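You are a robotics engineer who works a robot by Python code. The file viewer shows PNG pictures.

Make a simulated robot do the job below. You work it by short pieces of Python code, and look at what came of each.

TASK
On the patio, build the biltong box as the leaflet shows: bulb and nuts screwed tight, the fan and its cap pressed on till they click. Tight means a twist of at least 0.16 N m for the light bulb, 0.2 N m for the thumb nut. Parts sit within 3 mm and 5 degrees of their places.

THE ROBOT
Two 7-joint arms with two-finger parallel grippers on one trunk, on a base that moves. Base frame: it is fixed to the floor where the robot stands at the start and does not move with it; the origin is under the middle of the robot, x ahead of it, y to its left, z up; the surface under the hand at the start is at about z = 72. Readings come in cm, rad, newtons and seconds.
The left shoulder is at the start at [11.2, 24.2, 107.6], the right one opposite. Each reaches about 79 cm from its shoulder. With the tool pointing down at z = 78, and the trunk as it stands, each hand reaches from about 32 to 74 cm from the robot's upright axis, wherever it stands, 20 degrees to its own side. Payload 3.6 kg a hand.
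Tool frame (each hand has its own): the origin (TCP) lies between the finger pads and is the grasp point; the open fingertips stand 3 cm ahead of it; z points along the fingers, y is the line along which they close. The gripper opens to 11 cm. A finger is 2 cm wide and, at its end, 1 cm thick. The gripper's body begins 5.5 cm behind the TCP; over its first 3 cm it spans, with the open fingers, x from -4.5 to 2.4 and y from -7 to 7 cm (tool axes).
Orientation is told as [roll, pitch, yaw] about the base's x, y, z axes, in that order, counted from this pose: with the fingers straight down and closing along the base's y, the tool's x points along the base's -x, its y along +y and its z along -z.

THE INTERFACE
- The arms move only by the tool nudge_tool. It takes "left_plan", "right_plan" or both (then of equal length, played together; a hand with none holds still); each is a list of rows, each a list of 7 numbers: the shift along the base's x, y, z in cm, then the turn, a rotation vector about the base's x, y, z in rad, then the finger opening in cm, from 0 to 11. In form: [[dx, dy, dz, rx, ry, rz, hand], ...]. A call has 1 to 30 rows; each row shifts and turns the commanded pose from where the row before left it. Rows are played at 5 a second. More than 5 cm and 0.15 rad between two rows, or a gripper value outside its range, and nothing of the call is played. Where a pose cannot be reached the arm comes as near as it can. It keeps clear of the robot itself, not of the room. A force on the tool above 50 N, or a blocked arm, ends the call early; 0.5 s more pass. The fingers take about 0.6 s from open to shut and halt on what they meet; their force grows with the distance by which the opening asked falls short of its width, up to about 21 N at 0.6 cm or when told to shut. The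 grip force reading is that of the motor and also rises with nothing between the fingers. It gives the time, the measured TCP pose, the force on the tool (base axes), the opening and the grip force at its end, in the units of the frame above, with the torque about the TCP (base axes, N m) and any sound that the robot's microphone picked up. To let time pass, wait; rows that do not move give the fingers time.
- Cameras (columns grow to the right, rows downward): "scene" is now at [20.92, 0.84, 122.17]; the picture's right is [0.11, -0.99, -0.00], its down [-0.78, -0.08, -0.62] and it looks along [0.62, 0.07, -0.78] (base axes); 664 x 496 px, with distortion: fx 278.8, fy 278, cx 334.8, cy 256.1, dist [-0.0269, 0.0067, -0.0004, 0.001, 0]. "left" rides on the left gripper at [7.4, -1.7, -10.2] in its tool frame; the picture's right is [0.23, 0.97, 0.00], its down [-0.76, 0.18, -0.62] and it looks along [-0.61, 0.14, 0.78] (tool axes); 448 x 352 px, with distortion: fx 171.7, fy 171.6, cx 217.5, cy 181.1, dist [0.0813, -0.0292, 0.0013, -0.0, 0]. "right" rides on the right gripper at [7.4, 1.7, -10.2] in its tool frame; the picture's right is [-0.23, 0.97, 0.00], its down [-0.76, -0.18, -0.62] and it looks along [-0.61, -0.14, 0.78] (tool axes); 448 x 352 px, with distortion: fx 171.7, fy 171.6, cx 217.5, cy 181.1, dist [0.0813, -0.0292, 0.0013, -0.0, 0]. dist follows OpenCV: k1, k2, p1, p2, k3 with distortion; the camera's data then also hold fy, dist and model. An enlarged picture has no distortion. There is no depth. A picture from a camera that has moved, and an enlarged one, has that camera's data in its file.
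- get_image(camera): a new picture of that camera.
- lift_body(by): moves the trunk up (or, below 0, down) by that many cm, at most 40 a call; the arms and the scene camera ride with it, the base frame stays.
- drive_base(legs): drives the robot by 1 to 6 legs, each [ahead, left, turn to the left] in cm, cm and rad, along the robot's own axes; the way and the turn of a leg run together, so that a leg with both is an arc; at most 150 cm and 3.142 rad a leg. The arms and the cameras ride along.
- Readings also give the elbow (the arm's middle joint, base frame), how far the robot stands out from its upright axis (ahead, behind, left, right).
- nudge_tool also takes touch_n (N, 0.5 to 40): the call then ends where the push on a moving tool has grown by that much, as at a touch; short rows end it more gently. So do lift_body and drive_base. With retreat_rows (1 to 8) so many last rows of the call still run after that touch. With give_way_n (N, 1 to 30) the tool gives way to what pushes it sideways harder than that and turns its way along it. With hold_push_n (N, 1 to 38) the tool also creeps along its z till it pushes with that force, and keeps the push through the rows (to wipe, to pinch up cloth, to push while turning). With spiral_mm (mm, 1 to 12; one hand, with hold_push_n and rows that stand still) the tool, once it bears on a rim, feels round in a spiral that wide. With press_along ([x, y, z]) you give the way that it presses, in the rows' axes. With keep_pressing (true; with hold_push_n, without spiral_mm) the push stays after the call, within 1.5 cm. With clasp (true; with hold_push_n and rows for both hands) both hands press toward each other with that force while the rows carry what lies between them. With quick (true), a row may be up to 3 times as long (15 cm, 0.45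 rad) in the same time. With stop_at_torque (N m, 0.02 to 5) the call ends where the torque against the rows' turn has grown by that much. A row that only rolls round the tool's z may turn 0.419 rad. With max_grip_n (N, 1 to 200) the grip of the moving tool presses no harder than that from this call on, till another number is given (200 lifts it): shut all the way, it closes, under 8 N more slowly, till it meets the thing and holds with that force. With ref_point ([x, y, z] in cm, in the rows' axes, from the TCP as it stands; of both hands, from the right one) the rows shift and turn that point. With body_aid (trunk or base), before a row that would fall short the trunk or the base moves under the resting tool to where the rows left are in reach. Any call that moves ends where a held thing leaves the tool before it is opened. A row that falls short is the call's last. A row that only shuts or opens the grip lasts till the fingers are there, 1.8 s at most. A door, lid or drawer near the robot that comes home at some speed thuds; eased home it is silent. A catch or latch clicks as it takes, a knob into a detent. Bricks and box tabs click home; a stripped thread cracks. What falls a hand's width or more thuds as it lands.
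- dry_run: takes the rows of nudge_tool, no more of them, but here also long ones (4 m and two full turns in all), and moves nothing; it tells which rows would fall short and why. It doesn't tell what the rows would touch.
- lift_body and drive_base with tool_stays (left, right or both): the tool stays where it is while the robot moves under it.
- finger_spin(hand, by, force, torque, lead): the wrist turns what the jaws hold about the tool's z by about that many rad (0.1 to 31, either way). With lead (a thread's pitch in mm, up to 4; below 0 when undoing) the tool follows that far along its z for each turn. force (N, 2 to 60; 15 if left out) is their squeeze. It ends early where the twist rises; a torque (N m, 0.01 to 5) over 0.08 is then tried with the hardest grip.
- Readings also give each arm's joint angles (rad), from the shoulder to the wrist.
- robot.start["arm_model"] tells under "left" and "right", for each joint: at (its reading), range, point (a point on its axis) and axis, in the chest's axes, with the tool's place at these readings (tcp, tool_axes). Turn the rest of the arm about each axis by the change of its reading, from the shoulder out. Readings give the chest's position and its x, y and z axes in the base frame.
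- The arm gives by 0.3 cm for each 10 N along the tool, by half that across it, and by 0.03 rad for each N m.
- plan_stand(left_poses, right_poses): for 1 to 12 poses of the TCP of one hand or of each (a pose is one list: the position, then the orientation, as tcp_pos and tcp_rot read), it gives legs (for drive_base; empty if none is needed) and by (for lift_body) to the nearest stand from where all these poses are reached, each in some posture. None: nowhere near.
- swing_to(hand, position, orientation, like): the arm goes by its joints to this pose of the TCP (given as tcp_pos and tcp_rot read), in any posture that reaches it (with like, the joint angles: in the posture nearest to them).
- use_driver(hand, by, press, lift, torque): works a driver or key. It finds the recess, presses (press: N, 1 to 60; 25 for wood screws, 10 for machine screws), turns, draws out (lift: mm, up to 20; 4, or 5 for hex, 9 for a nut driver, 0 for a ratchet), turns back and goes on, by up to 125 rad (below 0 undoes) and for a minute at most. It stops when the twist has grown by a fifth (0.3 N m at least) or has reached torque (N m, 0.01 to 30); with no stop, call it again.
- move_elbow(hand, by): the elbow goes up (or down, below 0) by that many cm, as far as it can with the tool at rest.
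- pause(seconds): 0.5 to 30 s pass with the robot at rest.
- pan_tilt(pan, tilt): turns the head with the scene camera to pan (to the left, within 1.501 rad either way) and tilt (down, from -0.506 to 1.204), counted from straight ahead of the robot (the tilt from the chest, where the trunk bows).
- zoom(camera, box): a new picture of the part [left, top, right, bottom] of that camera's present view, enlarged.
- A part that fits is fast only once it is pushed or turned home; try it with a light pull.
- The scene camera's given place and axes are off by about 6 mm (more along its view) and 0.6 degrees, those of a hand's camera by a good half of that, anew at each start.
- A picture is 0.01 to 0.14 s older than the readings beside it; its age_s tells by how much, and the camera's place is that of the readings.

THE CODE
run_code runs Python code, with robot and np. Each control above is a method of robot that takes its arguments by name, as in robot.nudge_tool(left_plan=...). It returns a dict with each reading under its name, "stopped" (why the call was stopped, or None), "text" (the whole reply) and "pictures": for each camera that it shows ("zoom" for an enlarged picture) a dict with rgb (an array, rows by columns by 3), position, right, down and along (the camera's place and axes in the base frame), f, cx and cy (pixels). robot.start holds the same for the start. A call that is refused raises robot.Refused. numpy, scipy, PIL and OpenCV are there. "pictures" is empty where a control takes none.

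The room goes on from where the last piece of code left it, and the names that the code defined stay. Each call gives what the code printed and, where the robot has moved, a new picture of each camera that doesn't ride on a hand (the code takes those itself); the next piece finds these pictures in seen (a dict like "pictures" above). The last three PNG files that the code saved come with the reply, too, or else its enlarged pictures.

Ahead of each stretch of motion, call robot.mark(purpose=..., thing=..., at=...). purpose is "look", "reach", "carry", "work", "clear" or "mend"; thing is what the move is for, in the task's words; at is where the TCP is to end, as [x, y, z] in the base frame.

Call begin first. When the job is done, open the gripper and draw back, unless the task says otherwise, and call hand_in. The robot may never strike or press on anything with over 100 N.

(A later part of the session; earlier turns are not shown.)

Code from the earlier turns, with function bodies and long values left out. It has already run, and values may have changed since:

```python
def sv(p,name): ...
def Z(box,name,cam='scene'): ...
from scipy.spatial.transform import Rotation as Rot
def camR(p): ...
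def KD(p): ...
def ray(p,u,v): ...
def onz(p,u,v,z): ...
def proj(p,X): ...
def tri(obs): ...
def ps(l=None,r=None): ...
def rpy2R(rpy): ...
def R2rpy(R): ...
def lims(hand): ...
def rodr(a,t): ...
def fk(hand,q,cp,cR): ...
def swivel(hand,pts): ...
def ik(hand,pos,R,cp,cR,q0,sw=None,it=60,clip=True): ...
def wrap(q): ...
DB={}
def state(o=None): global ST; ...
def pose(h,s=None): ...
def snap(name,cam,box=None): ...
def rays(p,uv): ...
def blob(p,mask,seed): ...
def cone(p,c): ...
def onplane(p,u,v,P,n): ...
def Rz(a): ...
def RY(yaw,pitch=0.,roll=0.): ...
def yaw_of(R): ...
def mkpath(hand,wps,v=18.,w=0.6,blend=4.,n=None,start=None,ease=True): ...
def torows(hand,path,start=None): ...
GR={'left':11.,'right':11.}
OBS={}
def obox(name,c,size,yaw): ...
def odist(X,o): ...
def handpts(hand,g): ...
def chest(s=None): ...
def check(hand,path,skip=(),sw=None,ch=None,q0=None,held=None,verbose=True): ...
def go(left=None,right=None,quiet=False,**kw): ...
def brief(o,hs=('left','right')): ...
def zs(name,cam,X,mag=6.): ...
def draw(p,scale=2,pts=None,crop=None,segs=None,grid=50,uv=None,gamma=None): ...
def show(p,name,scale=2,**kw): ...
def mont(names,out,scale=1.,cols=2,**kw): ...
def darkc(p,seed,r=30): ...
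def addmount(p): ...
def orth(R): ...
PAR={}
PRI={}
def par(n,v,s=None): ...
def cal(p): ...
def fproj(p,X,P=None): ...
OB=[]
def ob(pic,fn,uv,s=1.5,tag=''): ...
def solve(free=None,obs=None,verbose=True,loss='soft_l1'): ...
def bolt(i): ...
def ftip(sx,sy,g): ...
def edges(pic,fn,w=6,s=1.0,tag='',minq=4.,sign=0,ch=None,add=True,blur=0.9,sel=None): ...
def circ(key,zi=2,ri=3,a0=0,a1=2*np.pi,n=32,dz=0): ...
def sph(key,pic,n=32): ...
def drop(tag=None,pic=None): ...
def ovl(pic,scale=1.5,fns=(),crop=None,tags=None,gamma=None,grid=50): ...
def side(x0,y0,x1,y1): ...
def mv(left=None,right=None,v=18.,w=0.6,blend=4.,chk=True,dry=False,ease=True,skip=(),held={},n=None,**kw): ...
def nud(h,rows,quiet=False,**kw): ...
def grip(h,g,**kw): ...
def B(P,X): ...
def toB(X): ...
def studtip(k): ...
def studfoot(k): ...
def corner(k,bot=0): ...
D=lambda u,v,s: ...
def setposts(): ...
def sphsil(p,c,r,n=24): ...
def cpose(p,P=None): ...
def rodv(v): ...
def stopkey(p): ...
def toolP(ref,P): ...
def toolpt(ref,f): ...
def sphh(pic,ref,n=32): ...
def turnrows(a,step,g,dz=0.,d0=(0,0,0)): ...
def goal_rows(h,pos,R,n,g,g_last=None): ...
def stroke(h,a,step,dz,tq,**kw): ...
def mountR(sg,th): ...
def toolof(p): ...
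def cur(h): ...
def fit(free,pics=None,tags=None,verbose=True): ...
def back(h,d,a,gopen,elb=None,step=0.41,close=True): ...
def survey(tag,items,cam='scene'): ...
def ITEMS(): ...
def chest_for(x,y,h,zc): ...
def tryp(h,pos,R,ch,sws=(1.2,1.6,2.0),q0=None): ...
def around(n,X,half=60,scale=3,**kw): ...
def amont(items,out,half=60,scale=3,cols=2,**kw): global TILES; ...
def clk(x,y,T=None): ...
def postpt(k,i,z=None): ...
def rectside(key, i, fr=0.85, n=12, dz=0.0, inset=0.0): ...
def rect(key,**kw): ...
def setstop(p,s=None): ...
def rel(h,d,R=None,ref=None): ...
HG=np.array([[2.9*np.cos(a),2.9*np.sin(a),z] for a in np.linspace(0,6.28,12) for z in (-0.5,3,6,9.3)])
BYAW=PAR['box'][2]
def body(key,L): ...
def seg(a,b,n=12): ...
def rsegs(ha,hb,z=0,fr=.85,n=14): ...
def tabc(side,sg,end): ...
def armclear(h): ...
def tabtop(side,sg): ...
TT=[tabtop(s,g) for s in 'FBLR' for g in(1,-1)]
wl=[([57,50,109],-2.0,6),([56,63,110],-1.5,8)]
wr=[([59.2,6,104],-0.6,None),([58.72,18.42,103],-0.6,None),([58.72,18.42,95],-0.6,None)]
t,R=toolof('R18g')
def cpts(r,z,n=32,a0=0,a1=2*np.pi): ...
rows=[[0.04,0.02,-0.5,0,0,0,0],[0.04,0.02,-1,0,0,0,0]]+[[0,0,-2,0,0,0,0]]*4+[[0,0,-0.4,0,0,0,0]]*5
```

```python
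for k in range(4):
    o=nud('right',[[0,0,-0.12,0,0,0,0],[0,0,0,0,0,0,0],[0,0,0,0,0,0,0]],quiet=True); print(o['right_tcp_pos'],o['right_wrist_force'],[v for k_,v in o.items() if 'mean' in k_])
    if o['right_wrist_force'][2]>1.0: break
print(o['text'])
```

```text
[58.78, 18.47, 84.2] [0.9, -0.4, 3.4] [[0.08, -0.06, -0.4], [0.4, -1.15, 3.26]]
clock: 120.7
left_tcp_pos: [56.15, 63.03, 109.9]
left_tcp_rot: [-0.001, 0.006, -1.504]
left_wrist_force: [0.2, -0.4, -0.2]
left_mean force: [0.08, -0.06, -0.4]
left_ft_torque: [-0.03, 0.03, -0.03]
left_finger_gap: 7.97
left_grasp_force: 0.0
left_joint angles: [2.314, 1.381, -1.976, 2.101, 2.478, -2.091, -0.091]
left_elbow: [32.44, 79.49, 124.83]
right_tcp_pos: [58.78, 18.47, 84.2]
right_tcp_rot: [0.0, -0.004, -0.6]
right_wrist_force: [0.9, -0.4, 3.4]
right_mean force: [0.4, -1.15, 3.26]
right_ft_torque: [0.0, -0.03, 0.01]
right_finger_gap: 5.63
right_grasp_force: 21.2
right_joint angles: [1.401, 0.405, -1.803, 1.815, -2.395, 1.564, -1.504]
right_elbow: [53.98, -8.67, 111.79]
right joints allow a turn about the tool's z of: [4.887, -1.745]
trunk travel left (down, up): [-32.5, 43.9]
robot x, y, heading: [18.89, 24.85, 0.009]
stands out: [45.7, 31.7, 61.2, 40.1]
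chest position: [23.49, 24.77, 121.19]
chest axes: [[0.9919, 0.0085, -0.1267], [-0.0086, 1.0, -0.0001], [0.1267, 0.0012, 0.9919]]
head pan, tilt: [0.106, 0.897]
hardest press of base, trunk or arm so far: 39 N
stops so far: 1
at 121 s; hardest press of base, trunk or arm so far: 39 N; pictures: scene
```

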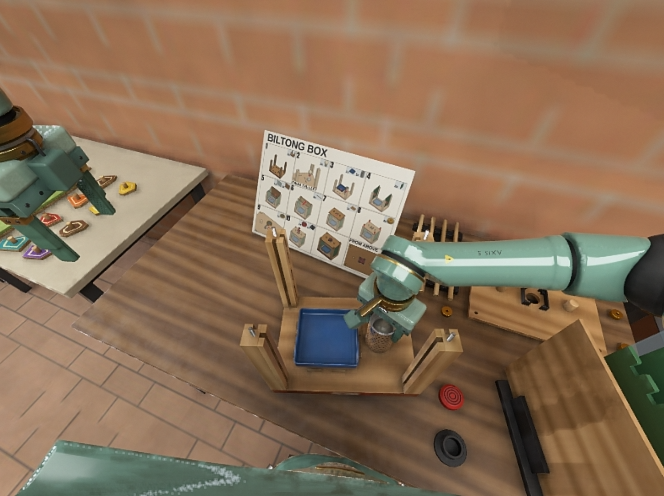

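```python
for n in ('S11rackN','S11rackF','R11rackN','R11rackF','R11lid'): setstop(n)
TILES=[]; 
def fmont(names,scales,out,cols=2,**kw):
    global TILES; ims=[draw(cal(n),s,grid=0,**kw) for n,s in zip(names,scales)]; w=max(i.size[0] for i in ims);h=max(i.size[1] for i in ims)
    TILES=[(n,w*(i%cols),h*(i//cols),(w,h),0,0,s) for i,(n,s) in enumerate(zip(names,scales))]; mont(ims,out,cols=cols); return TILES
def clk(x,y,T=None):
    for n,x0,y0,S,u0,v0,s in (T or TILES):
        Sx,Sy=(S,S) if np.isscalar(S) else S
        if x0<=x<x0+Sx and y0<=y<y0+Sy: return n,((x-x0+.5)/s-.5+u0,(y-y0+.5)/s-.5+v0)
T3=fmont(['S11rackN','S11rackF','R11rackN','R11rackF'],[1.2,1.2,1.69,1.69],'z1.png')
```

```text
at 121 s; hardest press of base, trunk or arm so far: 39 N; pictures: z1.png
```

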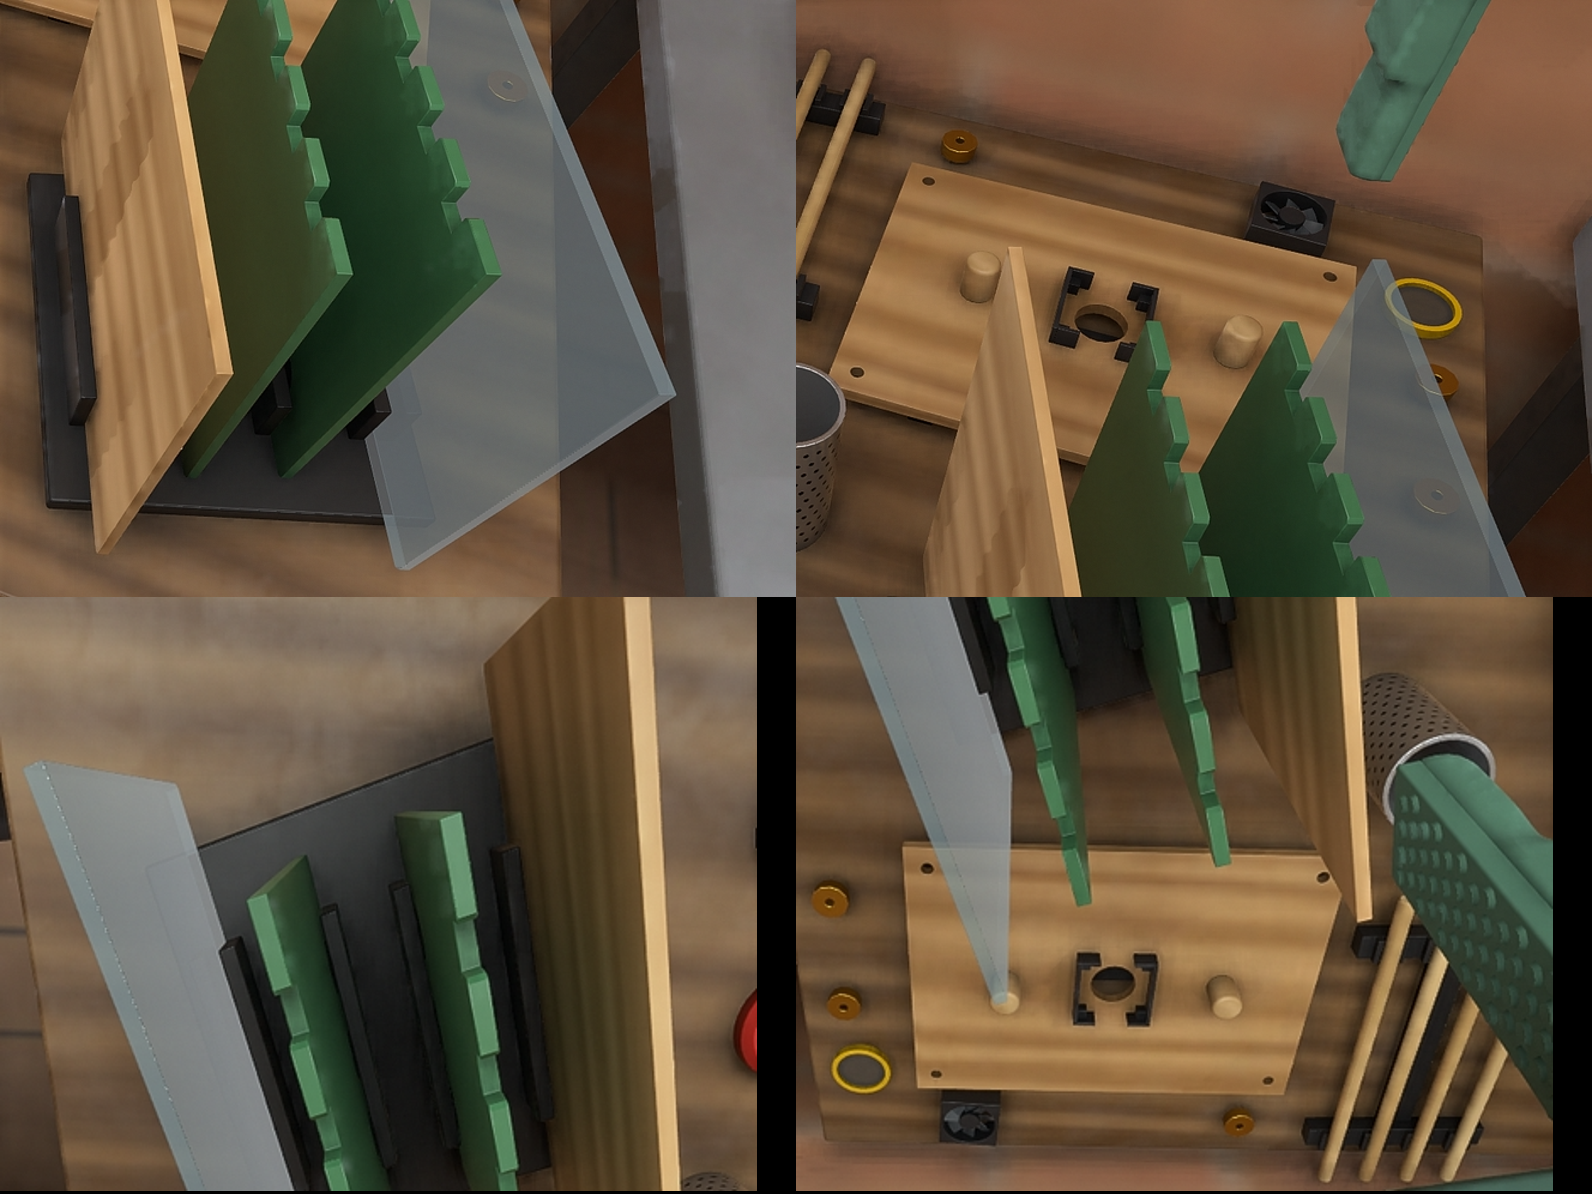

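```python
PAR['box'][3]+=0.38; PAR['stud'][2]-=0.38; PAR['tab'][3]-=0.38; PRI['box']=(PAR['box'].copy(),np.array([1e3,1e3,1e3,.05])); drop('c')
BYAW=PAR['box'][2]
for k,c in dict(wood=(43.9,-10),g1=(44.1,-15.1),g2=(44.5,-20.3),glass=(44.7,-25)).items(): par(k,[*c,97,0,0,0.06],[2,2,2,.03,.003,.1])
par('pdim',[8.5,12.5,24,24],[.3,.3,1,1])   # half lengths (green, big), heights
def ppt(k,sx,bot=0,y=0):
    i=0 if k[0]=='g' and k!='glass' else 1
    return lambda P:body(k,[[sx*P['pdim'][i],y,-bot*P['pdim'][2+i]]])(P)[0]
CL={'wood':[(-1,0,(224,374)),(-1,1,(103,552)),(1,0,(1014,247)),(1,0,(1364,920))],
'g1':[(-1,0,(344,274)),(-1,1,(194,476)),(1,0,(1153,322)),(-1,0,(450,813)),(1,0,(1222,865))],
'g2':[(-1,0,(493,274)),(-1,1,(285,477)),(1,0,(1289,322)),(-1,0,(257,898)),(1,0,(1084,905))],
'glass':[(-1,0,(667,394)),(-1,1,(403,569)),(1,0,(1379,260)),(-1,0,(35,765)),(-1,1,(173,785)),(1,0,(1000,1003))]}
for k,L in CL.items():
    for sx,b,xy in L:
        n,uv=clk(*xy,T3); ob(n,ppt(k,sx,b),uv,1.2,'pan'+k)
fit(['wood','g1','g2','glass','pdim'],tags='pan')
def local(k,X): return (np.array(X)-PAR[k][:3])@(Rz(PAR[k][5])@rodv(np.array([*PAR[k][3:5],0.])))
for xy in ((331,218),(320,179),(311,139),(302,103),(294,66),(1201,523),(1191,473),(1181,443),(1172,396),(1163,369)):
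    n,uv=clk(*xy,T3); print(local('g1',onz(cal(n),*uv,PAR['g1'][2])),end=' ')
```

```text
wood [43.651, -10.177, 97.094, -0.0, -0.001, 0.058] +- [0.088, 0.042, 0.136, 0.004, 0.002, 0.003]
g1 [43.851, -15.176, 97.177, -0.005, -0.001, 0.055] +- [0.054, 0.037, 0.093, 0.004, 0.003, 0.004]
g2 [44.457, -20.596, 97.148, 0.024, 0.001, 0.057] +- [0.055, 0.045, 0.096, 0.005, 0.003, 0.004]
glass [44.462, -25.156, 97.189, 0.004, 0.0, 0.055] +- [0.052, 0.05, 0.085, 0.004, 0.002, 0.003]
pdim [8.515, 12.506, 23.307, 23.369] +- [0.036, 0.041, 0.239, 0.229]
cost 5.9 n 68 bad []
[-6.15 -0.01  0.  ] [-4.45  0.05  0.  ] [-2.6   0.02  0.  ] [-0.87  0.03  0.  ] [ 1.01 -0.01 -0.  ] [-1.15  0.06  0.  ] [ 1.04 -0.02 -0.  ] [ 2.42  0.08 -0.  ] [ 4.69 -0.01 -0.  ] [ 6.04  0.08 -0.  ]
at 121 s; hardest press of base, trunk or arm so far: 39 N; pictures: none, as the robot has not moved
```

```python
for k,hl in (('wood',12.5),('g1',8.5),('g2',8.5),('glass',12.5)): obox(k,PAR[k][:3]-[0,0,12],[2*hl,0.8,24],PAR[k][5])
OBS.pop('bulb'); obox('guard',[58.7,18.4,79.7],[5.8,5.8,9.8],0); setposts()
g=PAR['g1']; t,_=cur('right'); PY=g[5]-np.pi
wr=[([t[0],t[1],90],-0.6,7.5),([t[0],t[1]-1,104.5],-0.9,7),([52,-2,106],-2.2,5),([g[0],g[1],105],PY,3.5),([g[0],g[1],102],PY,3.5)]
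GR['right']=7.5
pp=mv(right=wr,dry=True,v=20,w=0.7)['right']; GR['right']=0
def HP(hl,top=-3,H=23.4): return np.array([[x,0,z] for x in np.linspace(-hl,hl,12) for z in np.linspace(top,top+H,10)])
q=check('right',pp,verbose=False)[-1]
L=B(PAR,[0,13.41,0])
p2=mkpath('right',[([g[0],g[1],94.2],None,0),([g[0],g[1],124],None,0),([L[0],L[1],124.5],BYAW-np.pi,0),([L[0],L[1],95.2],None,0)],start=pp[-1])
for sw in (1.2,1.5,1.8): Q=check('right',p2,q0=q,sw=sw,skip=('g1',),held=HP(8.5))
print(robot.dry_run(right_plan=torows('right',pp[3::4]+[pp[-1]]+p2[1::3]+[p2[-1]],cur('right')))['text'])
```

```text
right 24 rows; ik err 0.257 margin [0.   0.68 0.   0.   0.48 0.75 1.49] {'fingers': (-0.0, 'guard', 1), 'body': (2.7, 'FR', 0), 'cam': (7.8, 'FR', 1), 'wrist': (2.6, 'FR', 0), 'forearm': (3.9, 'FR', 0), 'upper': (8.9, 'wood', 0)}
every row is in reach
right 37 rows; ik err 3.210 margin [0.   0.   0.02 0.   0.   0.   0.  ] {'fingers': (2.2, 'wood', 0), 'body': (3.5, 'FL', 36), 'cam': (2.8, 'BLs', 36), 'wrist': (7.7, 'wood', 2), 'forearm': (9.3, 'glass', 2), 'upper': (11.2, 'glass', 2), 'held': (-0.9, 'FL', 29)}
right 37 rows; ik err 1.496 margin [0.   0.   0.4  0.   0.35 0.27 1.74] {'fingers': (2.2, 'wood', 0), 'body': (3.5, 'FL', 36), 'cam': (2.8, 'BLs', 36), 'wrist': (7.7, 'wood', 2), 'forearm': (13.4, 'g2', 2), 'upper': (16.8, 'glass', 2), 'held': (-0.9, 'FL', 29)}
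right 37 rows; ik err 1.252 margin [0.   0.   0.76 0.   0.67 0.7  1.63] {'fingers': (2.2, 'wood', 0), 'body': (3.5, 'FL', 36), 'cam': (2.8, 'BLs', 36), 'wrist': (7.7, 'wood', 2), 'forearm': (13.9, 'wood', 2), 'upper': (19.6, 'wood', 2), 'held': (-0.9, 'FL', 29)}
right hand would fall short: row 15, 16, 17, 18, 19, 20 (row 15: joint 2 at its end (1 is at the shoulder); short by 9.5 cm and 0.0 rad; another posture of the arm reaches the last pose; with body_aid the robot looks for a place from which the rows are in reach)
at 121 s; hardest press of base, trunk or arm so far: 39 N; pictures: scene
```

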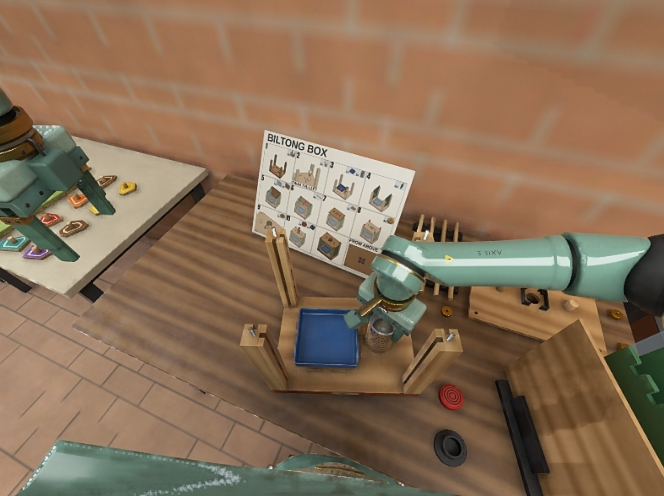

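```python
def best(h,pos,R,ch,q0,sws=(1.1,1.4,1.7)):
    R=RY(R) if np.isscalar(R) else R; lo,hi=lims(h); bm=-9;bq=None;bs=None
    for sw in sws:
        q,e,pts=ik(h,pos,R,*ch,q0,sw,it=25); m=np.minimum(q-lo,hi-q); m[3]=min(q[3]-0.35,hi[3]-q[3]); m=m.min() if e<2e-3 else -e
        if m>bm: bm,bq,bs=m,q,sw
    return bm,bq,bs
q0=np.array([1.6,0.8,-1.6,1.9,-2.2,1.8,0.5])
POS=[([43.9,-15.2,94],-3.09),([43.7,-10.2,94],-3.09),([43.7,-10.2,123],-3.09),([44.5,-25.2,94],-3.09),([44.5,-25.2,123],-3.09),([56.85,39.2,95],-3.05),([56.85,39.2,124],-3.05),([48.7,25,95],-1.48),([48.7,25,124],-1.48),([67.4,26.65,95],-1.48),([67.4,26.65,124],-1.48)]
for x,y,hd,zc in [(18.9,24.9,0.3,121),(18.9,24.9,0.3,128),(12,22,0.1,128),(12,22,0.25,128),(12,22,0.25,121),(10,26,0.1,128),(14,26,0.15,128),(10,18,0.35,128),(12,16,0.45,128),(12,16,0.45,121)]:
    ch=chest_for(x,y,hd,zc); r=[best('right',p,yw,ch,q0) for p,yw in POS]
    print((x,y,hd,zc),np.array([a[0] for a in r]),[a[2] for a in r])
```

```text
(18.9, 24.9, 0.3, 121) [-0.04 -0.24  0.14  0.07  0.12  0.55  0.51  0.13  0.41  0.74  0.57] [1.4, 1.4, 1.4, 1.7, 1.4, 1.7, 1.7, 1.7, 1.7, 1.7, 1.7]
(18.9, 24.9, 0.3, 128) [ 0.12  0.   -0.02  0.17  0.19  0.5   0.53  0.3   0.32  0.71  0.75] [1.7, 1.4, 1.4, 1.7, 1.4, 1.7, 1.7, 1.7, 1.7, 1.7, 1.7]
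(12, 22, 0.1, 128) [0.2  0.24 0.22 0.29 0.42 0.08 0.07 0.62 0.65 0.34 0.32] [1.4, 1.7, 1.4, 1.4, 1.4, 1.4, 1.7, 1.7, 1.7, 1.4, 1.7]
(12, 22, 0.25, 128) [0.16 0.15 0.13 0.32 0.42 0.34 0.33 0.6  0.62 0.62 0.62] [1.4, 1.7, 1.4, 1.7, 1.4, 1.4, 1.7, 1.7, 1.7, 1.7, 1.7]
(12, 22, 0.25, 121) [ 0.07 -0.05 -0.74  0.35  0.22  0.41  0.31  0.43  0.61  0.73  0.49] [1.4, 1.4, 1.4, 1.7, 1.4, 1.4, 1.7, 1.7, 1.7, 1.7, 1.7]
(10, 26, 0.1, 128) [0.26 0.35 0.13 0.34 0.41 0.22 0.21 0.64 0.73 0.38 0.34] [1.4, 1.7, 1.4, 1.4, 1.4, 1.4, 1.7, 1.7, 1.7, 1.4, 1.7]
(14, 26, 0.15, 128) [0.2  0.15 0.19 0.3  0.45 0.36 0.35 0.53 0.55 0.62 0.62] [1.4, 1.4, 1.4, 1.4, 1.7, 1.4, 1.7, 1.7, 1.7, 1.7, 1.7]
(10, 18, 0.35, 128) [0.13 0.11 0.09 0.34 0.39 0.31 0.3  0.63 0.71 0.6  0.56] [1.4, 1.7, 1.4, 1.7, 1.4, 1.4, 1.7, 1.7, 1.7, 1.7, 1.7]
(12, 16, 0.45, 128) [ 0.05 -0.02 -0.04  0.2   0.22  0.42  0.41  0.59  0.62  0.77  0.7 ] [1.7, 1.7, 1.4, 1.7, 1.4, 1.4, 1.7, 1.7, 1.7, 1.7, 1.7]
(12, 16, 0.45, 121) [-0.16 -0.3  -0.16  0.09  0.14  0.49  0.4   0.42  0.61  0.8   0.51] [1.4, 1.1, 1.1, 1.7, 1.4, 1.7, 1.7, 1.7, 1.7, 1.7, 1.7]
at 121 s; hardest press of base, trunk or arm so far: 39 N; pictures: none, as the robot has not moved
```

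```python
robot.mark(purpose='clear',thing='bulb guard',at=[46,-20,105])
o=grip('right',7.3,quiet=True)
t,_=cur('right')
wr=[([t[0],t[1],90],-0.6,7.3),([t[0],t[1]-1,104.5],-0.9,7),([54,-3,106],-2.1,5),([46,-20.5,105],-3.2,3.5)]
o=mv(right=wr,v=20,w=0.7,skip=('guard',))
robot.mark(purpose='reach',thing='green side panel',at=[43.9,-15.2,94.2])
o=robot.lift_body(by=7); state(o)
o=robot.drive_base(legs=[[-6.9,2.6,0.12]]); state(o); brief(o); print(o['robot x, y, heading'],o['chest position'],o['stands out'])
zs('R20g','right',PAR['g1'][:3],1.6); snap('R20','right'); setstop('R20g'); setstop('R20')
def pan_top(k,ht=0.3):
    i=0 if k in('g1','g2') else 1
    return lambda P:body(k,np.array([[-1,-1,0],[1,-1,0],[1,1,0],[-1,1,0],[-1,-1,0]])*[P['pdim'][i],ht,0])(P)
mont([ovl('R20g',1.5,[pan_top(k) for k in('g1','g2','wood','glass')],grid=0)],'z1.png')
```

```text
right 25 rows; ik err 0.292 margin [0.   0.66 0.   0.12 0.48 0.7  1.49] {'fingers': (2.9, 'FRs', 8), 'body': (2.7, 'FR', 1), 'cam': (7.8, 'FR', 2), 'wrist': (2.7, 'FR', 0), 'forearm': (3.9, 'FR', 0), 'upper': (8.9, 'wood', 0)}
t 127.3 stopped: None {}
  right [46.18, -20.59, 104.97] [0.003, -0.005, 3.08] F [-0.2, 0.3, 0.3] T [-0.02, -0.02, 0.03] gap 3.53 0.0 elb [18.76, -29.61, 121.43] q [ 1.69  1.88 -1.46  2.31 -2.18  2.03 -0.18]
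  TEXT: right joints allow a turn about the tool's z of: [3.316, -2.967] | hardest press of base, trunk or arm so far: 39 N | stops so far: 1
   true right [ 46.03 -20.65 104.93] [0.004, -0.005, 3.078]
t 130.1 stopped: None {}
  left [43.91, 69.53, 116.94] [0.0, 0.005, -1.381] F [-0.3, 0.5, -0.2] T [-0.06, -0.04, -0.03] gap 7.97 0.0 elb [19.09, 82.59, 129.14] q [ 1.69  1.34 -1.36  2.04  2.51 -2.26  0.01]
  right [44.26, -14.62, 112.03] [0.006, -0.001, -3.082] F [-0.1, -0.3, 0.4] T [-0.02, -0.02, 0.0] gap 3.53 0.1 elb [18.5, -26.58, 136.93] q [ 0.78  1.96 -0.8   2.26 -1.86  1.61 -0.  ]
  TEXT: hardest press of base, trunk or arm so far: 39 N | stops so far: 1
[12.02, 26.89, 0.129] [14.35, 27.35, 128.26] [43.3, 30.2, 60.8, 60.8]
at 130 s; hardest press of base, trunk or arm so far: 39 N; pictures: scene, z1.png
```

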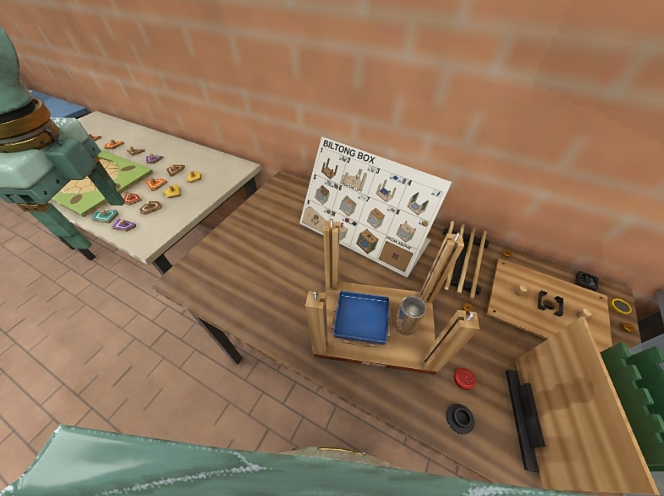

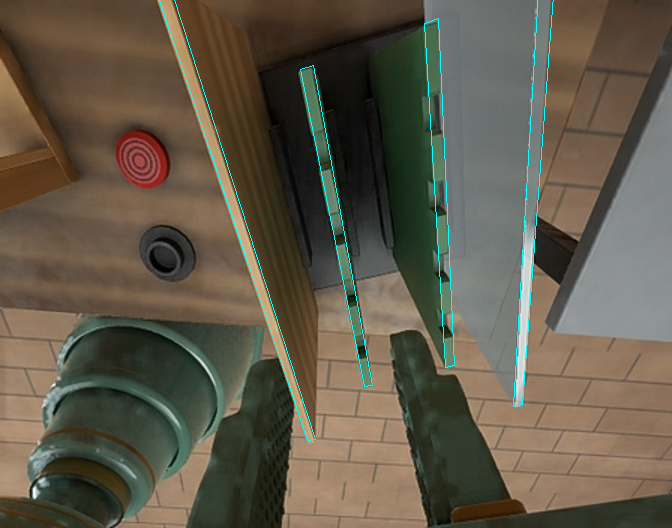

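```python
def pickpanel(k,depth=3.0):
    g=PAR[k]; yw=g[5]-np.pi
    o=mv(right=[([g[0],g[1],g[2]+5],yw,3.2),([g[0],g[1],g[2]-depth],yw,2.6)],v=14,skip=(k,))
    return o
o=pickpanel('g1')
zs('R21g','right',PAR['g1'][:3],1.3); setstop('R21g')
mont([ovl('R21g',1.3,[pan_top(k) for k in('g1','g2','wood','glass')],grid=0)],'z1.png')
```

```text
right 9 rows; ik err 0.000 margin [1.19 0.61 0.34 0.24 0.59 1.26 2.83] {'fingers': (1.9, 'wood', 5), 'body': (1.5, 'g2', 8), 'cam': (5.6, 'g2', 8), 'wrist': (5.5, 'wood', 8), 'forearm': (11.7, 'wood', 8), 'upper': (24.8, 'glass', 8)}
t 132.4 stopped: None {}
  right [44.15, -15.33, 93.91] [-0.003, -0.002, -3.09] F [-0.3, -0.2, 0.0] T [0.0, -0.02, -0.01] gap 2.64 0.1 elb [24.04, -27.27, 129.83] q [ 0.59  1.7  -1.16  2.12 -2.14  1.14  0.3 ]
  TEXT: right joints allow a turn about the tool's z of: [2.618, -3.316] | hardest press of base, trunk or arm so far: 39 N | stops so far: 1
   true right [ 44.05 -15.32  93.97] [0.0, -0.003, -3.091]
at 132 s; hardest press of base, trunk or arm so far: 39 N; pictures: scene, z1.png
```

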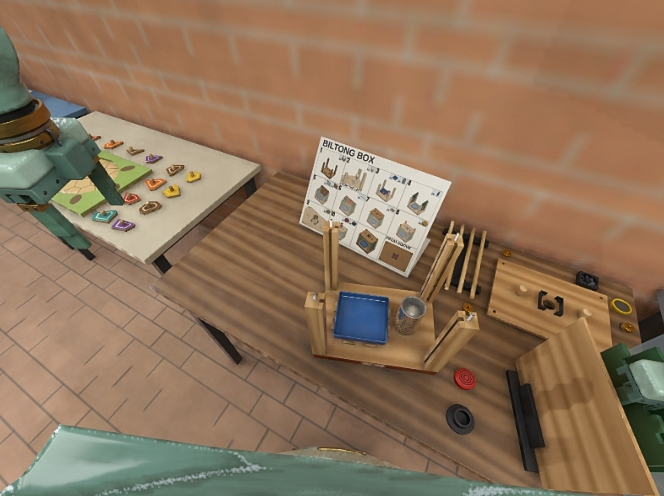

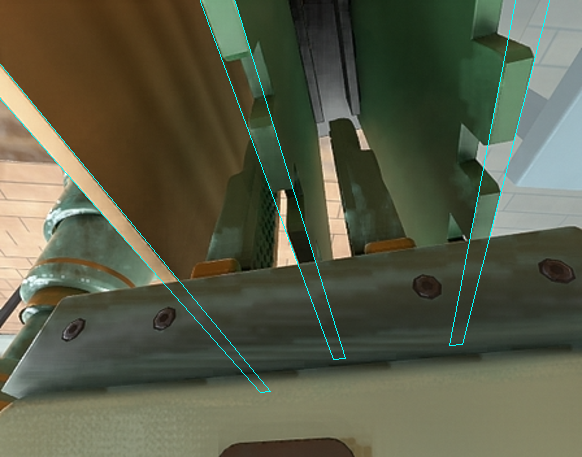

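```python
def cur(h):
    p=dict(robot.get_image(camera=h)['pictures'][h]); p['cam']=h; t,R=toolof(p); t2,R2=pose(h)
    return (t+t2)/2, Rot.from_matrix([R,R2]).mean().as_matrix()
o=nud('right',[[-0.05,0.12,0,0,0,0.003,2.6],[0,0,0,0,0,0,0]],max_grip_n=200)
t,R=cur('right'); print(t,R2rpy(R)); OBS.pop('g1')
L=B(PAR,[0,13.41,0]); off=local('g1',t); print(off)
wr=[([t[0],t[1],100],None,None),([t[0]+1,t[1],121],None,None),([50,4,125.5],None,None),([L[0]+0.2,L[1],125],BYAW-np.pi,None),([L[0]+0.2,L[1],121],None,None)]
HG1=HP(8.5,-3.2)
pp=mv(right=wr,dry=True,held={'right':HG1},v=18)
```

```text
t 133.1 stopped: None {}
  right [43.92, -15.38, 93.89] [-0.003, -0.002, -3.088] F [0.0, 0.1, 0.7] T [0.03, -0.03, 0.05] gap 0.57 20.7 elb [24.04, -27.27, 129.83] q [ 0.59  1.7  -1.16  2.12 -2.14  1.13  0.3 ]
  TEXT: right joints allow a turn about the tool's z of: [2.618, -3.316] | hardest press of base, trunk or arm so far: 39 N | stops so far: 1
[ 43.92 -15.36  93.87] [-0.   -0.   -3.09]
[ 0.06 -0.17 -3.31]
right 27 rows; ik err 0.911 margin [0.11 0.   1.21 0.26 0.73 1.08 2.13] {'fingers': (3.6, 'wood', 2), 'body': (1.9, 'g2', 0), 'cam': (6.0, 'g2', 0), 'wrist': (5.9, 'g2', 0), 'forearm': (12.1, 'g2', 0), 'upper': (27.4, 'wood', 0), 'held': (0.4, 'BLs', 26)}
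every row is in reach
at 133 s; hardest press of base, trunk or arm so far: 39 N; pictures: scene
```

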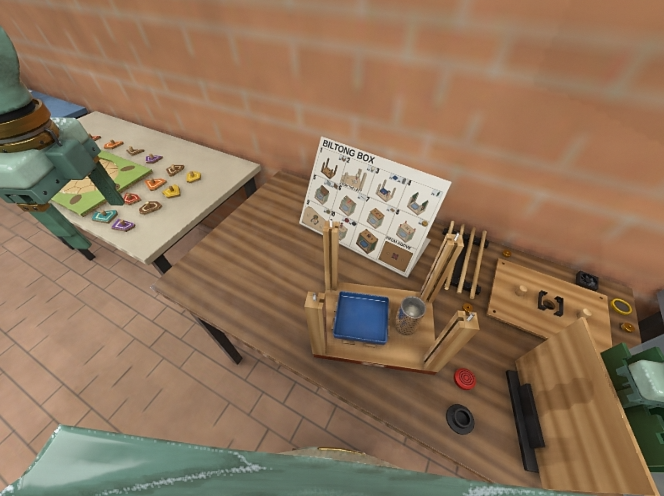

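```python
robot.mark(purpose='carry',thing='green side panel',at=[L[0],L[1],95])
wr=[([t[0],t[1],100],None,None),([t[0]+1,t[1],121],None,None),([50,4,125.5],None,None),([L[0],L[1],125],BYAW-np.pi,None),([L[0],L[1],121.5],None,None)]
o=mv(right=wr,chk=False,v=18)
def lookposts(tag,ks,zb=1.5):
    names=[]
    for k in ks:
        X=studfoot(k)(PAR)+[0,0,zb]
        for cam,c,m in (('scene','S',6),('right','R',6),('left','L',6)):
            n=c+tag+k; p=robot.get_image(camera=cam)['pictures'][cam]; u,v=proj(p,X)[0]; H,W=p['rgb'].shape[:2]
            if ((X-p['position'])@camR(p))[2]>1 and 0<u<W and 0<v<H: zs(n,cam,(u,v),m); setstop(n); names.append(n)
    return names
def postsegs(k): return [np.array([postpt(k,i)(PAR) for i in (1,2,3,9,10,4,5,6,11,12,7,8,1)])]
t,R=cur('right'); par('ph',[*(t+R@[0.06,0,-3.3]),0,0,yaw_of(R)+np.pi],[.3,.3,.2,.02,.02,.02])
def pansegs(key,hl,H,ht=0.3):
    return [body(key,[[s*hl,y,-H+5],[s*hl,y,-H],[s*(hl-4),y,-H]])(PAR) for s in(1,-1) for y in(ht,-ht)]
N=lookposts('22',['FL','BL']); print(N)
amont([(n,studfoot(n[-2:])(PAR)+[0,0,1.5],dict(segs=postsegs(n[-2:])+pansegs('ph',8.5,23.4))) for n in N],'z1.png',130,1.9,3)
```

```text
t 139.8 stopped: None {}
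  right [56.93, 39.33, 121.64] [0.003, 0.004, -3.051] F [0.5, 0.5, -2.4] T [-0.01, 0.02, -0.02] gap 0.56 21.1 elb [49.17, 12.33, 133.76] q [ 1.82 -0.06 -1.39  1.17 -2.29  2.25  0.49]
  TEXT: right joints allow a turn about the tool's z of: [2.793, -3.491] | hardest press of base, trunk or arm so far: 39 N | stops so far: 1
   true right [ 56.95  39.34 121.57] [0.004, 0.004, -3.051]
['S22FL', 'R22FL', 'L22FL', 'S22BL', 'R22BL', 'L22BL']
at 140 s; hardest press of base, trunk or arm so far: 39 N; pictures: scene, z1.png
```

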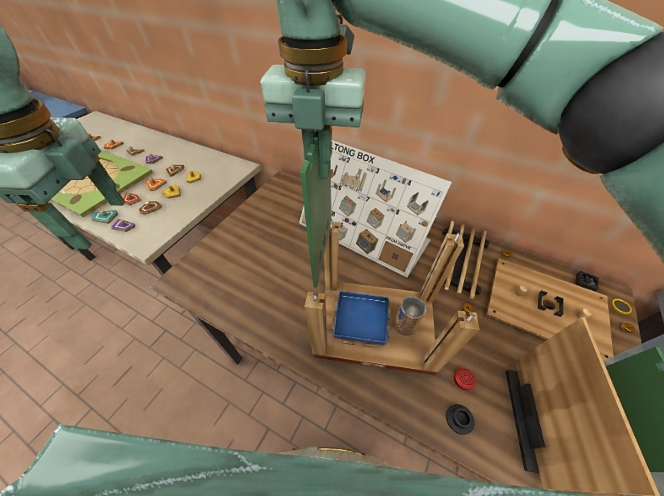

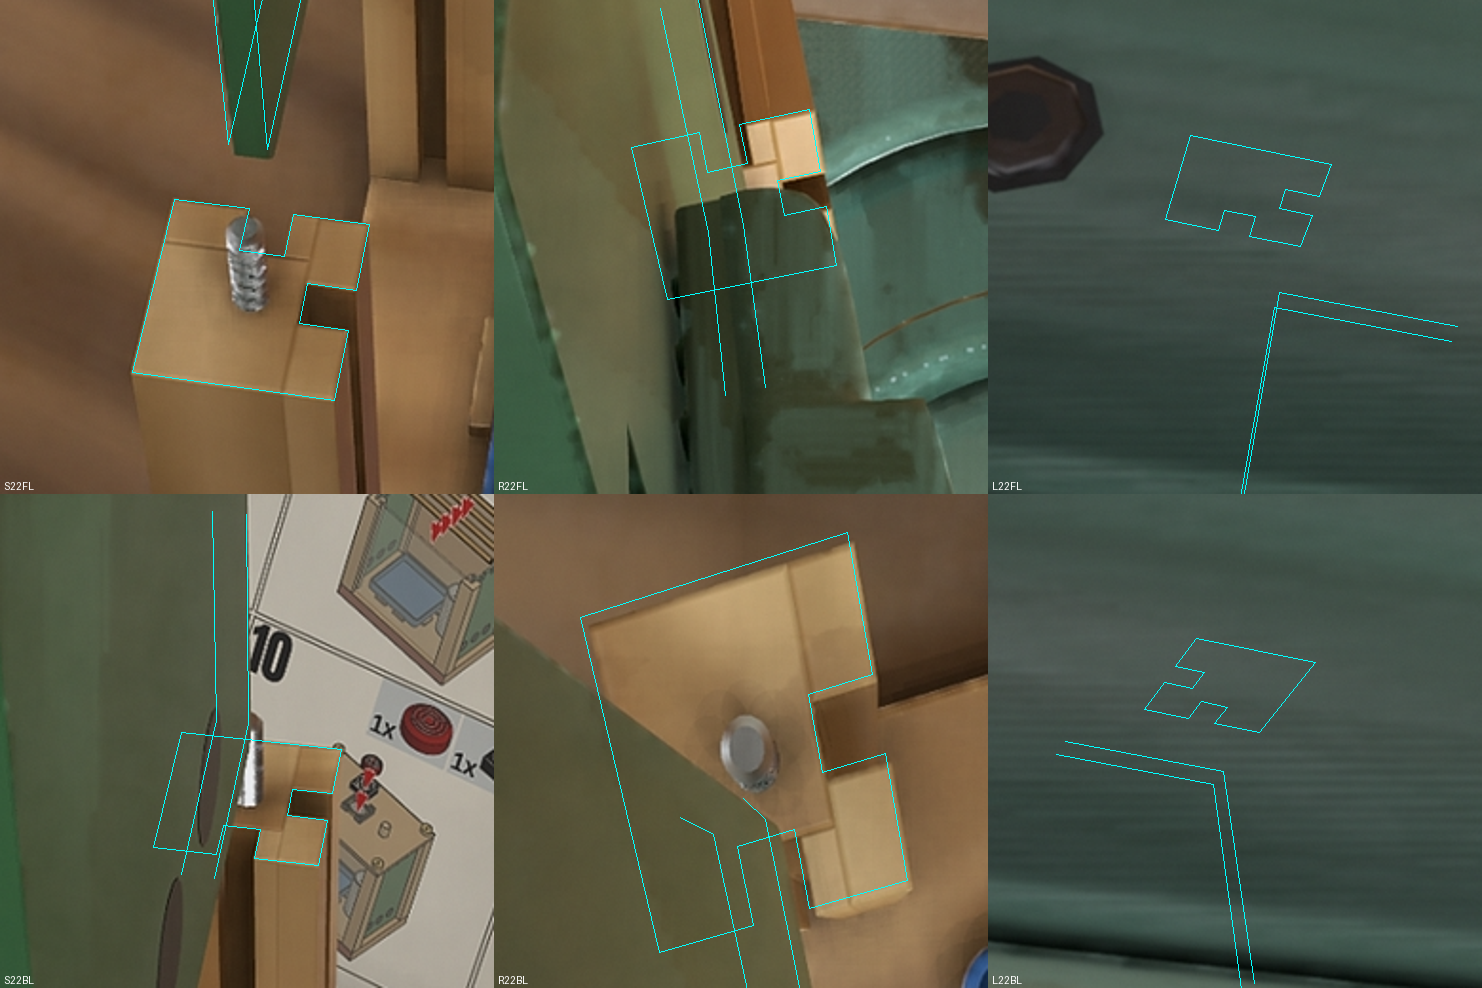

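```python
def obline(pic,fa,fb,uv,s=1.,tag=''):
    p=cal(pic); o,w=ray(p,*uv); A,Bq=fa(PAR),fb(PAR); d=Bq-A
    M=np.array([[d@d,-d@w],[d@w,-w@w]]); lam=np.linalg.solve(M,[(o-A)@d,(o-A)@w])[0]
    q=proj(p,[A+d*lam,A+d*(lam+0.01)]); t=q[1]-q[0]; t/=np.linalg.norm(t)
    OB.append((pic,lambda P:fa(P)+(fb(P)-fa(P))*lam,np.array([uv],float),np.array([[t[1],-t[0]]]),s,tag))
def pc(key,gi,sx,sy,bot=1): return lambda P:body(key,[[sx*P['pdim'][gi],sy*P['pth'][gi],-bot*P['pH'][gi]]])(P)[0]
par('pth',[0.3,0.3],[.01,.02]); par('pH',[23.5,23.5],[.4,.4])
def panobs(key,gi,pts=(),lines=(),posts={}):
    drop('phx')
    for sx,sy,xy in pts:
        n,uv=clk(*xy); ob(n,pc(key,gi,sx,sy),uv,1.,'phx')
    for kind,sx,sy,xys in lines:
        for xy in xys:
            n,uv=clk(*xy)
            if kind=='v': obline(n,pc(key,gi,sx,sy),pc(key,gi,sx,sy,0),uv,1.,'phx')
            else: obline(n,pc(key,gi,1,sy),pc(key,gi,-1,sy),uv,1.,'phx')
    for k,L in posts.items():
        for i,xy in L:
            n,uv=clk(*xy); ob(n,studtip(k) if i==0 else postpt(k,i),uv,1.,'phx')
    stops=list({DB[o[0]]['_stop'] for o in OB if o[5]=='phx'})
    fit([key,'pH']+stops,tags='phx')
    for sx in (1,-1): print('corner',sx,toB(pc(key,gi,sx,0)(PAR)))
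    print('top ctr',toB(PAR[key][:3]))
panobs('ph',0,pts=[(-1,1,(235,155)),(-1,-1,(272,158)),(1,-1,(780,838))],
 lines=[('v',-1,1,[(214,1)]),('b',0,-1,[(307,1),(701,2),(741,175),(812,985),(222,850),(198,985)]),('v',1,-1,[(496,622),(640,730),(248,500),(250,710)])],
 posts={'BL':[(1,(588,627)),(8,(854,543)),(7,(879,686)),(6,(892,762)),(5,(912,889)),(4,(816,917)),(12,(816,703)),(11,(827,778)),(8,(341,749)),(5,(319,865))],'FL':[(1,(133,373)),(8,(334,400)),(5,(369,225)),(2,(174,200)),(5,(812,111))]})
print(toB(toolP('R22BL',PAR)[0]))
amont([(n,studfoot(n[-2:])(PAR)+[0,0,1.5],dict(segs=postsegs(n[-2:])+pansegs('ph',8.5,PAR['pH'][0]))) for n in N if n[0]!='L'],'z1.png',130,1.5,4)
```

```text
ph [56.915, 39.414, 124.879, -0.006, 0.002, 0.091] +- [0.134, 0.125, 0.179, 0.005, 0.006, 0.001]
e_scene_12_15_71_12_3 [0.008, 0.006, -0.003, 0.0, 0.0, -0.0] +- [0.041, 0.041, 0.045, 0.001, 0.001, 0.001]
e_right_114_79_243_-61 [0.078, 0.037, 0.079, 0.0, -0.0, 0.002] +- [0.043, 0.042, 0.059, 0.002, 0.002, 0.001]
pH [23.467, 23.5] +- [0.189, 0.4]
cost 10.0 n 67 bad [('R22FL', 'phx', 2.7), ('S22BL', 'phx', 1.6)]
corner 1 [ 8.57 13.51 26.65]
corner -1 [-8.46 13.46 26.68]
top ctr [ 0.09 13.63 50.13]
[ 0.22 13.59 46.84]
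at 140 s; hardest press of base, trunk or arm so far: 39 N; pictures: z1.png
```

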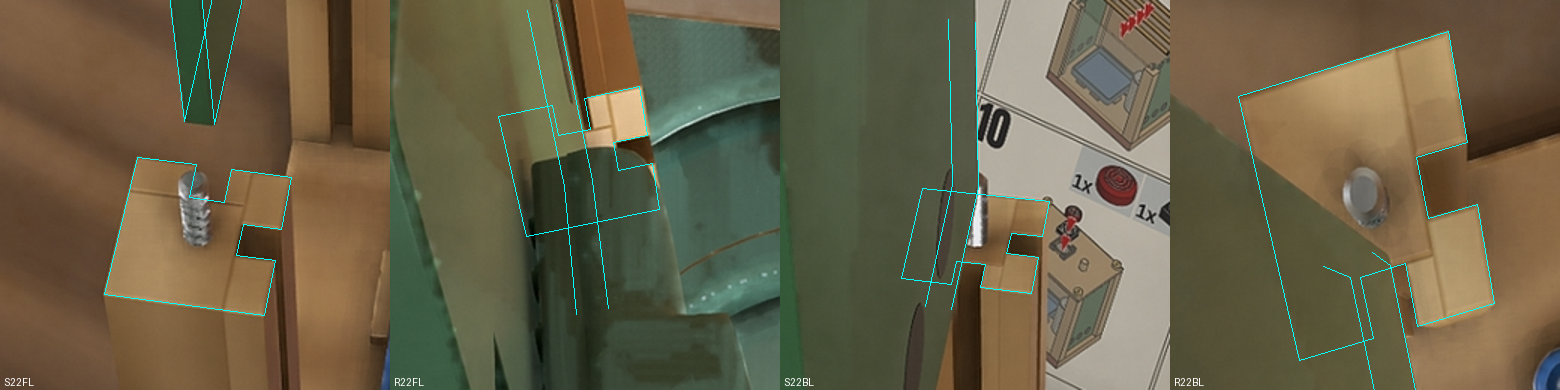

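```python
def trim(key,gi,target_c,target_yaw,h='right',ref=None):
    """shift and turn that puts the held panel upright with its middle over target_c (box frame a,b)"""
    tt=toolP(ref,PAR)[0]; Rp=Rz(PAR[key][5])@rodv(np.array([*PAR[key][3:5],0.])); dR=Rz(target_yaw)@Rp.T
    bot=body(key,[[0,0,-PAR['pH'][gi]]])(PAR)[0]; bot2=tt+dR@(bot-tt); d=B(PAR,[*target_c,0])-bot2; d[2]=0
    return d,Rot.from_matrix(dR).as_rotvec(),toB(bot2)[2]
d,r,zb=trim('ph',0,[0,13.415],BYAW,ref='R22BL'); print(d,r.tolist(),zb)
rows=[[d[0],d[1],-0.6,*r,0],[0,0,-0.8,0,0,0,0]]+[[0,0,-0.3,0,0,0,0]]*8
o=nud('right',rows,touch_n=2.5); print(toB(cur('right')[0]))
N=lookposts('23',['FL','BL'],0)
amont([(n,studfoot(n[-2:])(PAR)+[0,0,.5],dict(segs=postsegs(n[-2:]))) for n in N if n[0]!='L'],'z1.png',130,1.5,4)
```

```text
[-0.07 -0.2   0.  ] [0.006385034586336088, -0.0010391996879529452, -0.0031288592194200016] 26.661709090320812
t 142.5 stopped: None {}
  right [56.95, 39.08, 117.82] [-0.001, 0.001, -3.054] F [-0.5, 0.5, -1.7] T [-0.11, 0.01, -0.04] gap 0.56 21.0 elb [49.83, 12.06, 131.15] q [ 1.73 -0.04 -1.38  1.24 -2.34  2.22  0.54]
  TEXT: right joints allow a turn about the tool's z of: [2.618, -3.665] | hardest press of base, trunk or arm so far: 39 N | stops so far: 1
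[ 0.06 13.33 42.97]
at 143 s; hardest press of base, trunk or arm so far: 39 N; pictures: scene, z1.png
```

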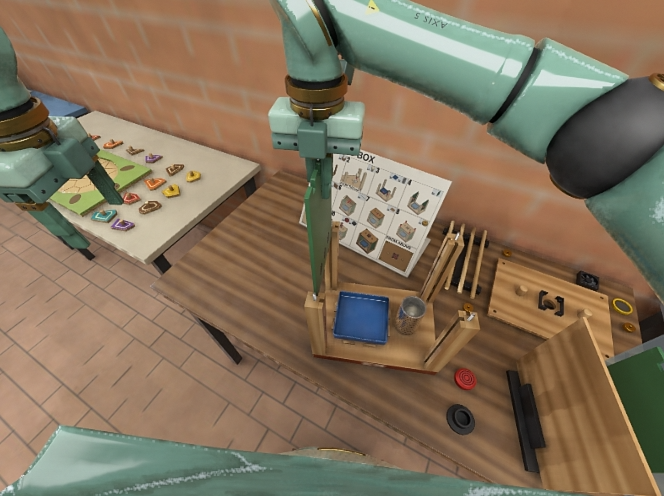

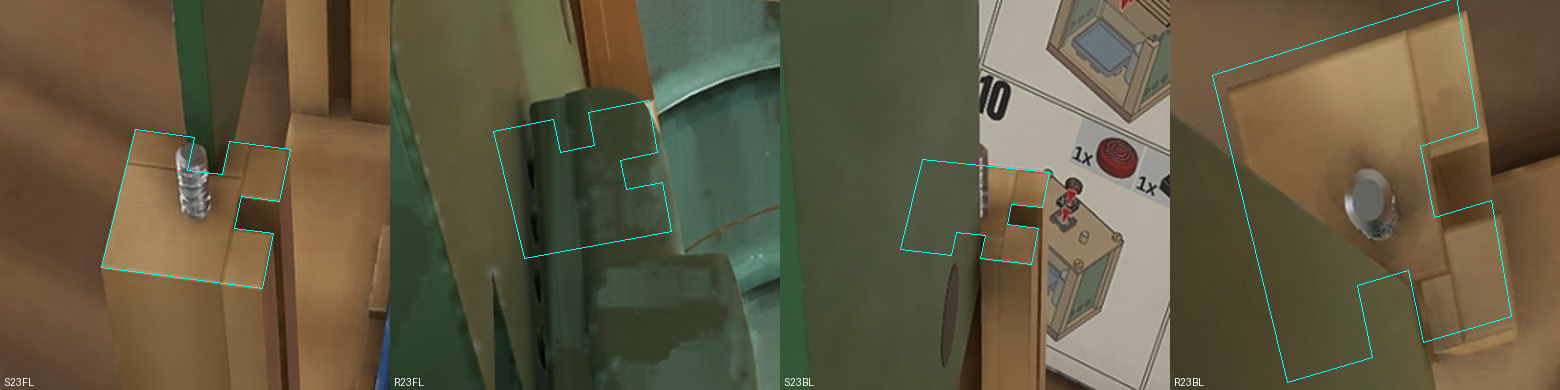

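```python
def slide(h,dist,fin=1.8):
    n=int(np.ceil(dist/1.6))+1; w=np.ones(n); w[0]=w[-1]=0.5; w/=w.sum()
    o=nud(h,[[0,0,-dist*x,0,0,0,0] for x in w])
    if o['stopped']: return o
    return nud(h,[[0,0,-0.4,0,0,0,0]]*int(np.ceil((fin+0.8)/0.4)),touch_n=5)
o=slide('right',21.0); print(toB(cur('right')[0]))
```

```text
t 145.8 stopped: None {}
  right [56.95, 39.28, 96.79] [-0.001, 0.003, -3.053] F [0.4, -0.1, -2.0] T [-0.07, 0.02, 0.0] gap 0.56 20.9 elb [48.45, 11.57, 118.3] q [ 1.32 -0.04 -1.52  1.19 -2.48  1.83  0.7 ]
  TEXT: right joints allow a turn about the tool's z of: [2.443, -3.84] | hardest press of base, trunk or arm so far: 39 N | stops so far: 1
t 147.5 stopped: stopped in row 6 (right hand): the force on the tool changed by as much as was asked; the commanded pose now lies on the row's line, as far along as the tool got {}
  right [56.97, 39.06, 95.29] [-0.003, 0.001, -3.053] F [0.3, -0.7, -1.1] T [-0.09, 0.03, -0.02] gap 0.56 21.1 elb [47.88, 11.69, 117.76] q [ 1.3  -0.05 -1.52  1.17 -2.48  1.8   0.7 ]
  TEXT: right joints allow a turn about the tool's z of: [2.443, -3.84] | hardest press of base, trunk or arm so far: 39 N | stops so far: 1 | stopped in row 6 (right hand): the force on the tool changed by as much as was asked; the commanded pose now lies on the row's line, as far along as the tool got
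[ 0.04 13.32 20.56]
at 147 s; hardest press of base, trunk or arm so far: 39 N; pictures: scene
```

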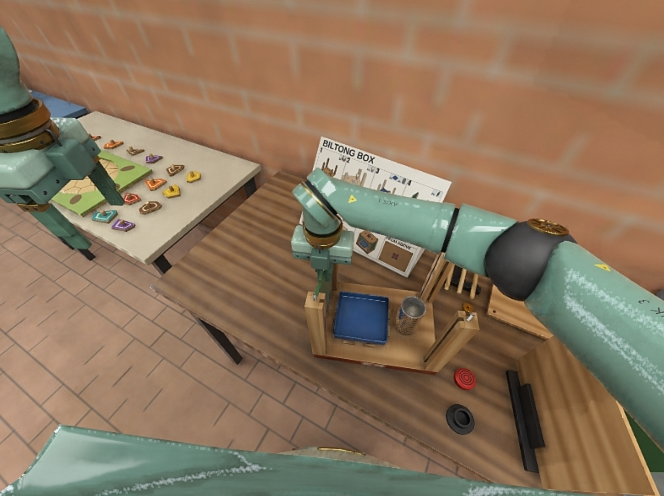

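```python
robot.mark(purpose='clear',thing='green side panel',at=[56.9,39.2,106])
o=grip('right',2.6,quiet=True); t,_=cur('right')
obox('pL',B(PAR,[0,13.41,12]),[17,0.6,24],BYAW)
g=PAR['g2']
robot.mark(purpose='reach',thing='second green side panel',at=[g[0],g[1],94.1])
o=mv(right=[([t[0],t[1],106],None,3),([g[0]+1,g[1]+3,107],g[5]-np.pi,3.2),([g[0],g[1],103],None,3.2)],v=22,skip=('pL',))
zs('R24g','right',PAR['g2'][:3],1.2); setstop('R24g')
def pansides(k,ht=0.3,x0=-1,x1=1,n=14):
    i=0 if k in('g1','g2') else 1
    return [(lambda P,s=s:body(k,seg([x0*P['pdim'][i],s*ht,0],[x1*P['pdim'][i],s*ht,0],n))(P)) for s in (1,-1)]
zs('S24FL','scene',studfoot('FL')(PAR),6); zs('S24BL','scene',studfoot('BL')(PAR),6); setstop('S24FL'); setstop('S24BL')
pl_=[B(PAR,[[-8.5,13.41+s,23.9],[8.5,13.41+s,23.9]]) for s in(.3,-.3)]
mont([ovl('R24g',1.4,[pan_top(k) for k in('g2','wood','glass')],grid=0),around('S24FL',studfoot('FL')(PAR)+[2,0,0],120,2,segs=pl_),around('S24BL',studfoot('BL')(PAR),120,2,segs=pl_)],'z1.png',cols=3)
```

```text
right 20 rows; ik err 0.000 margin [0.41 0.36 1.05 0.2  0.3  0.65 2.3 ] {'fingers': (2.6, 'FRs', 10), 'body': (4.0, 'FL', 0), 'cam': (3.8, 'BLs', 0), 'wrist': (6.6, 'FLs', 0), 'forearm': (11.8, 'FLs', 0), 'upper': (11.2, 'FRs', 0)}
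t 152.5 stopped: None {}
  right [44.45, -20.55, 103.02] [0.001, 0.004, -3.084] F [-0.3, -0.5, -0.3] T [-0.02, -0.02, 0.02] gap 3.19 0.1 elb [17.25, -27.48, 130.06] q [ 1.31  1.87 -1.52  2.1  -2.07  1.53 -0.14]
  TEXT: right joints allow a turn about the tool's z of: [3.665, -2.793] | hardest press of base, trunk or arm so far: 39 N | stops so far: 1
   true right [ 44.44 -20.6  103.06] [0.0, 0.003, -3.084]
at 152 s; hardest press of base, trunk or arm so far: 39 N; pictures: scene, z1.png
```

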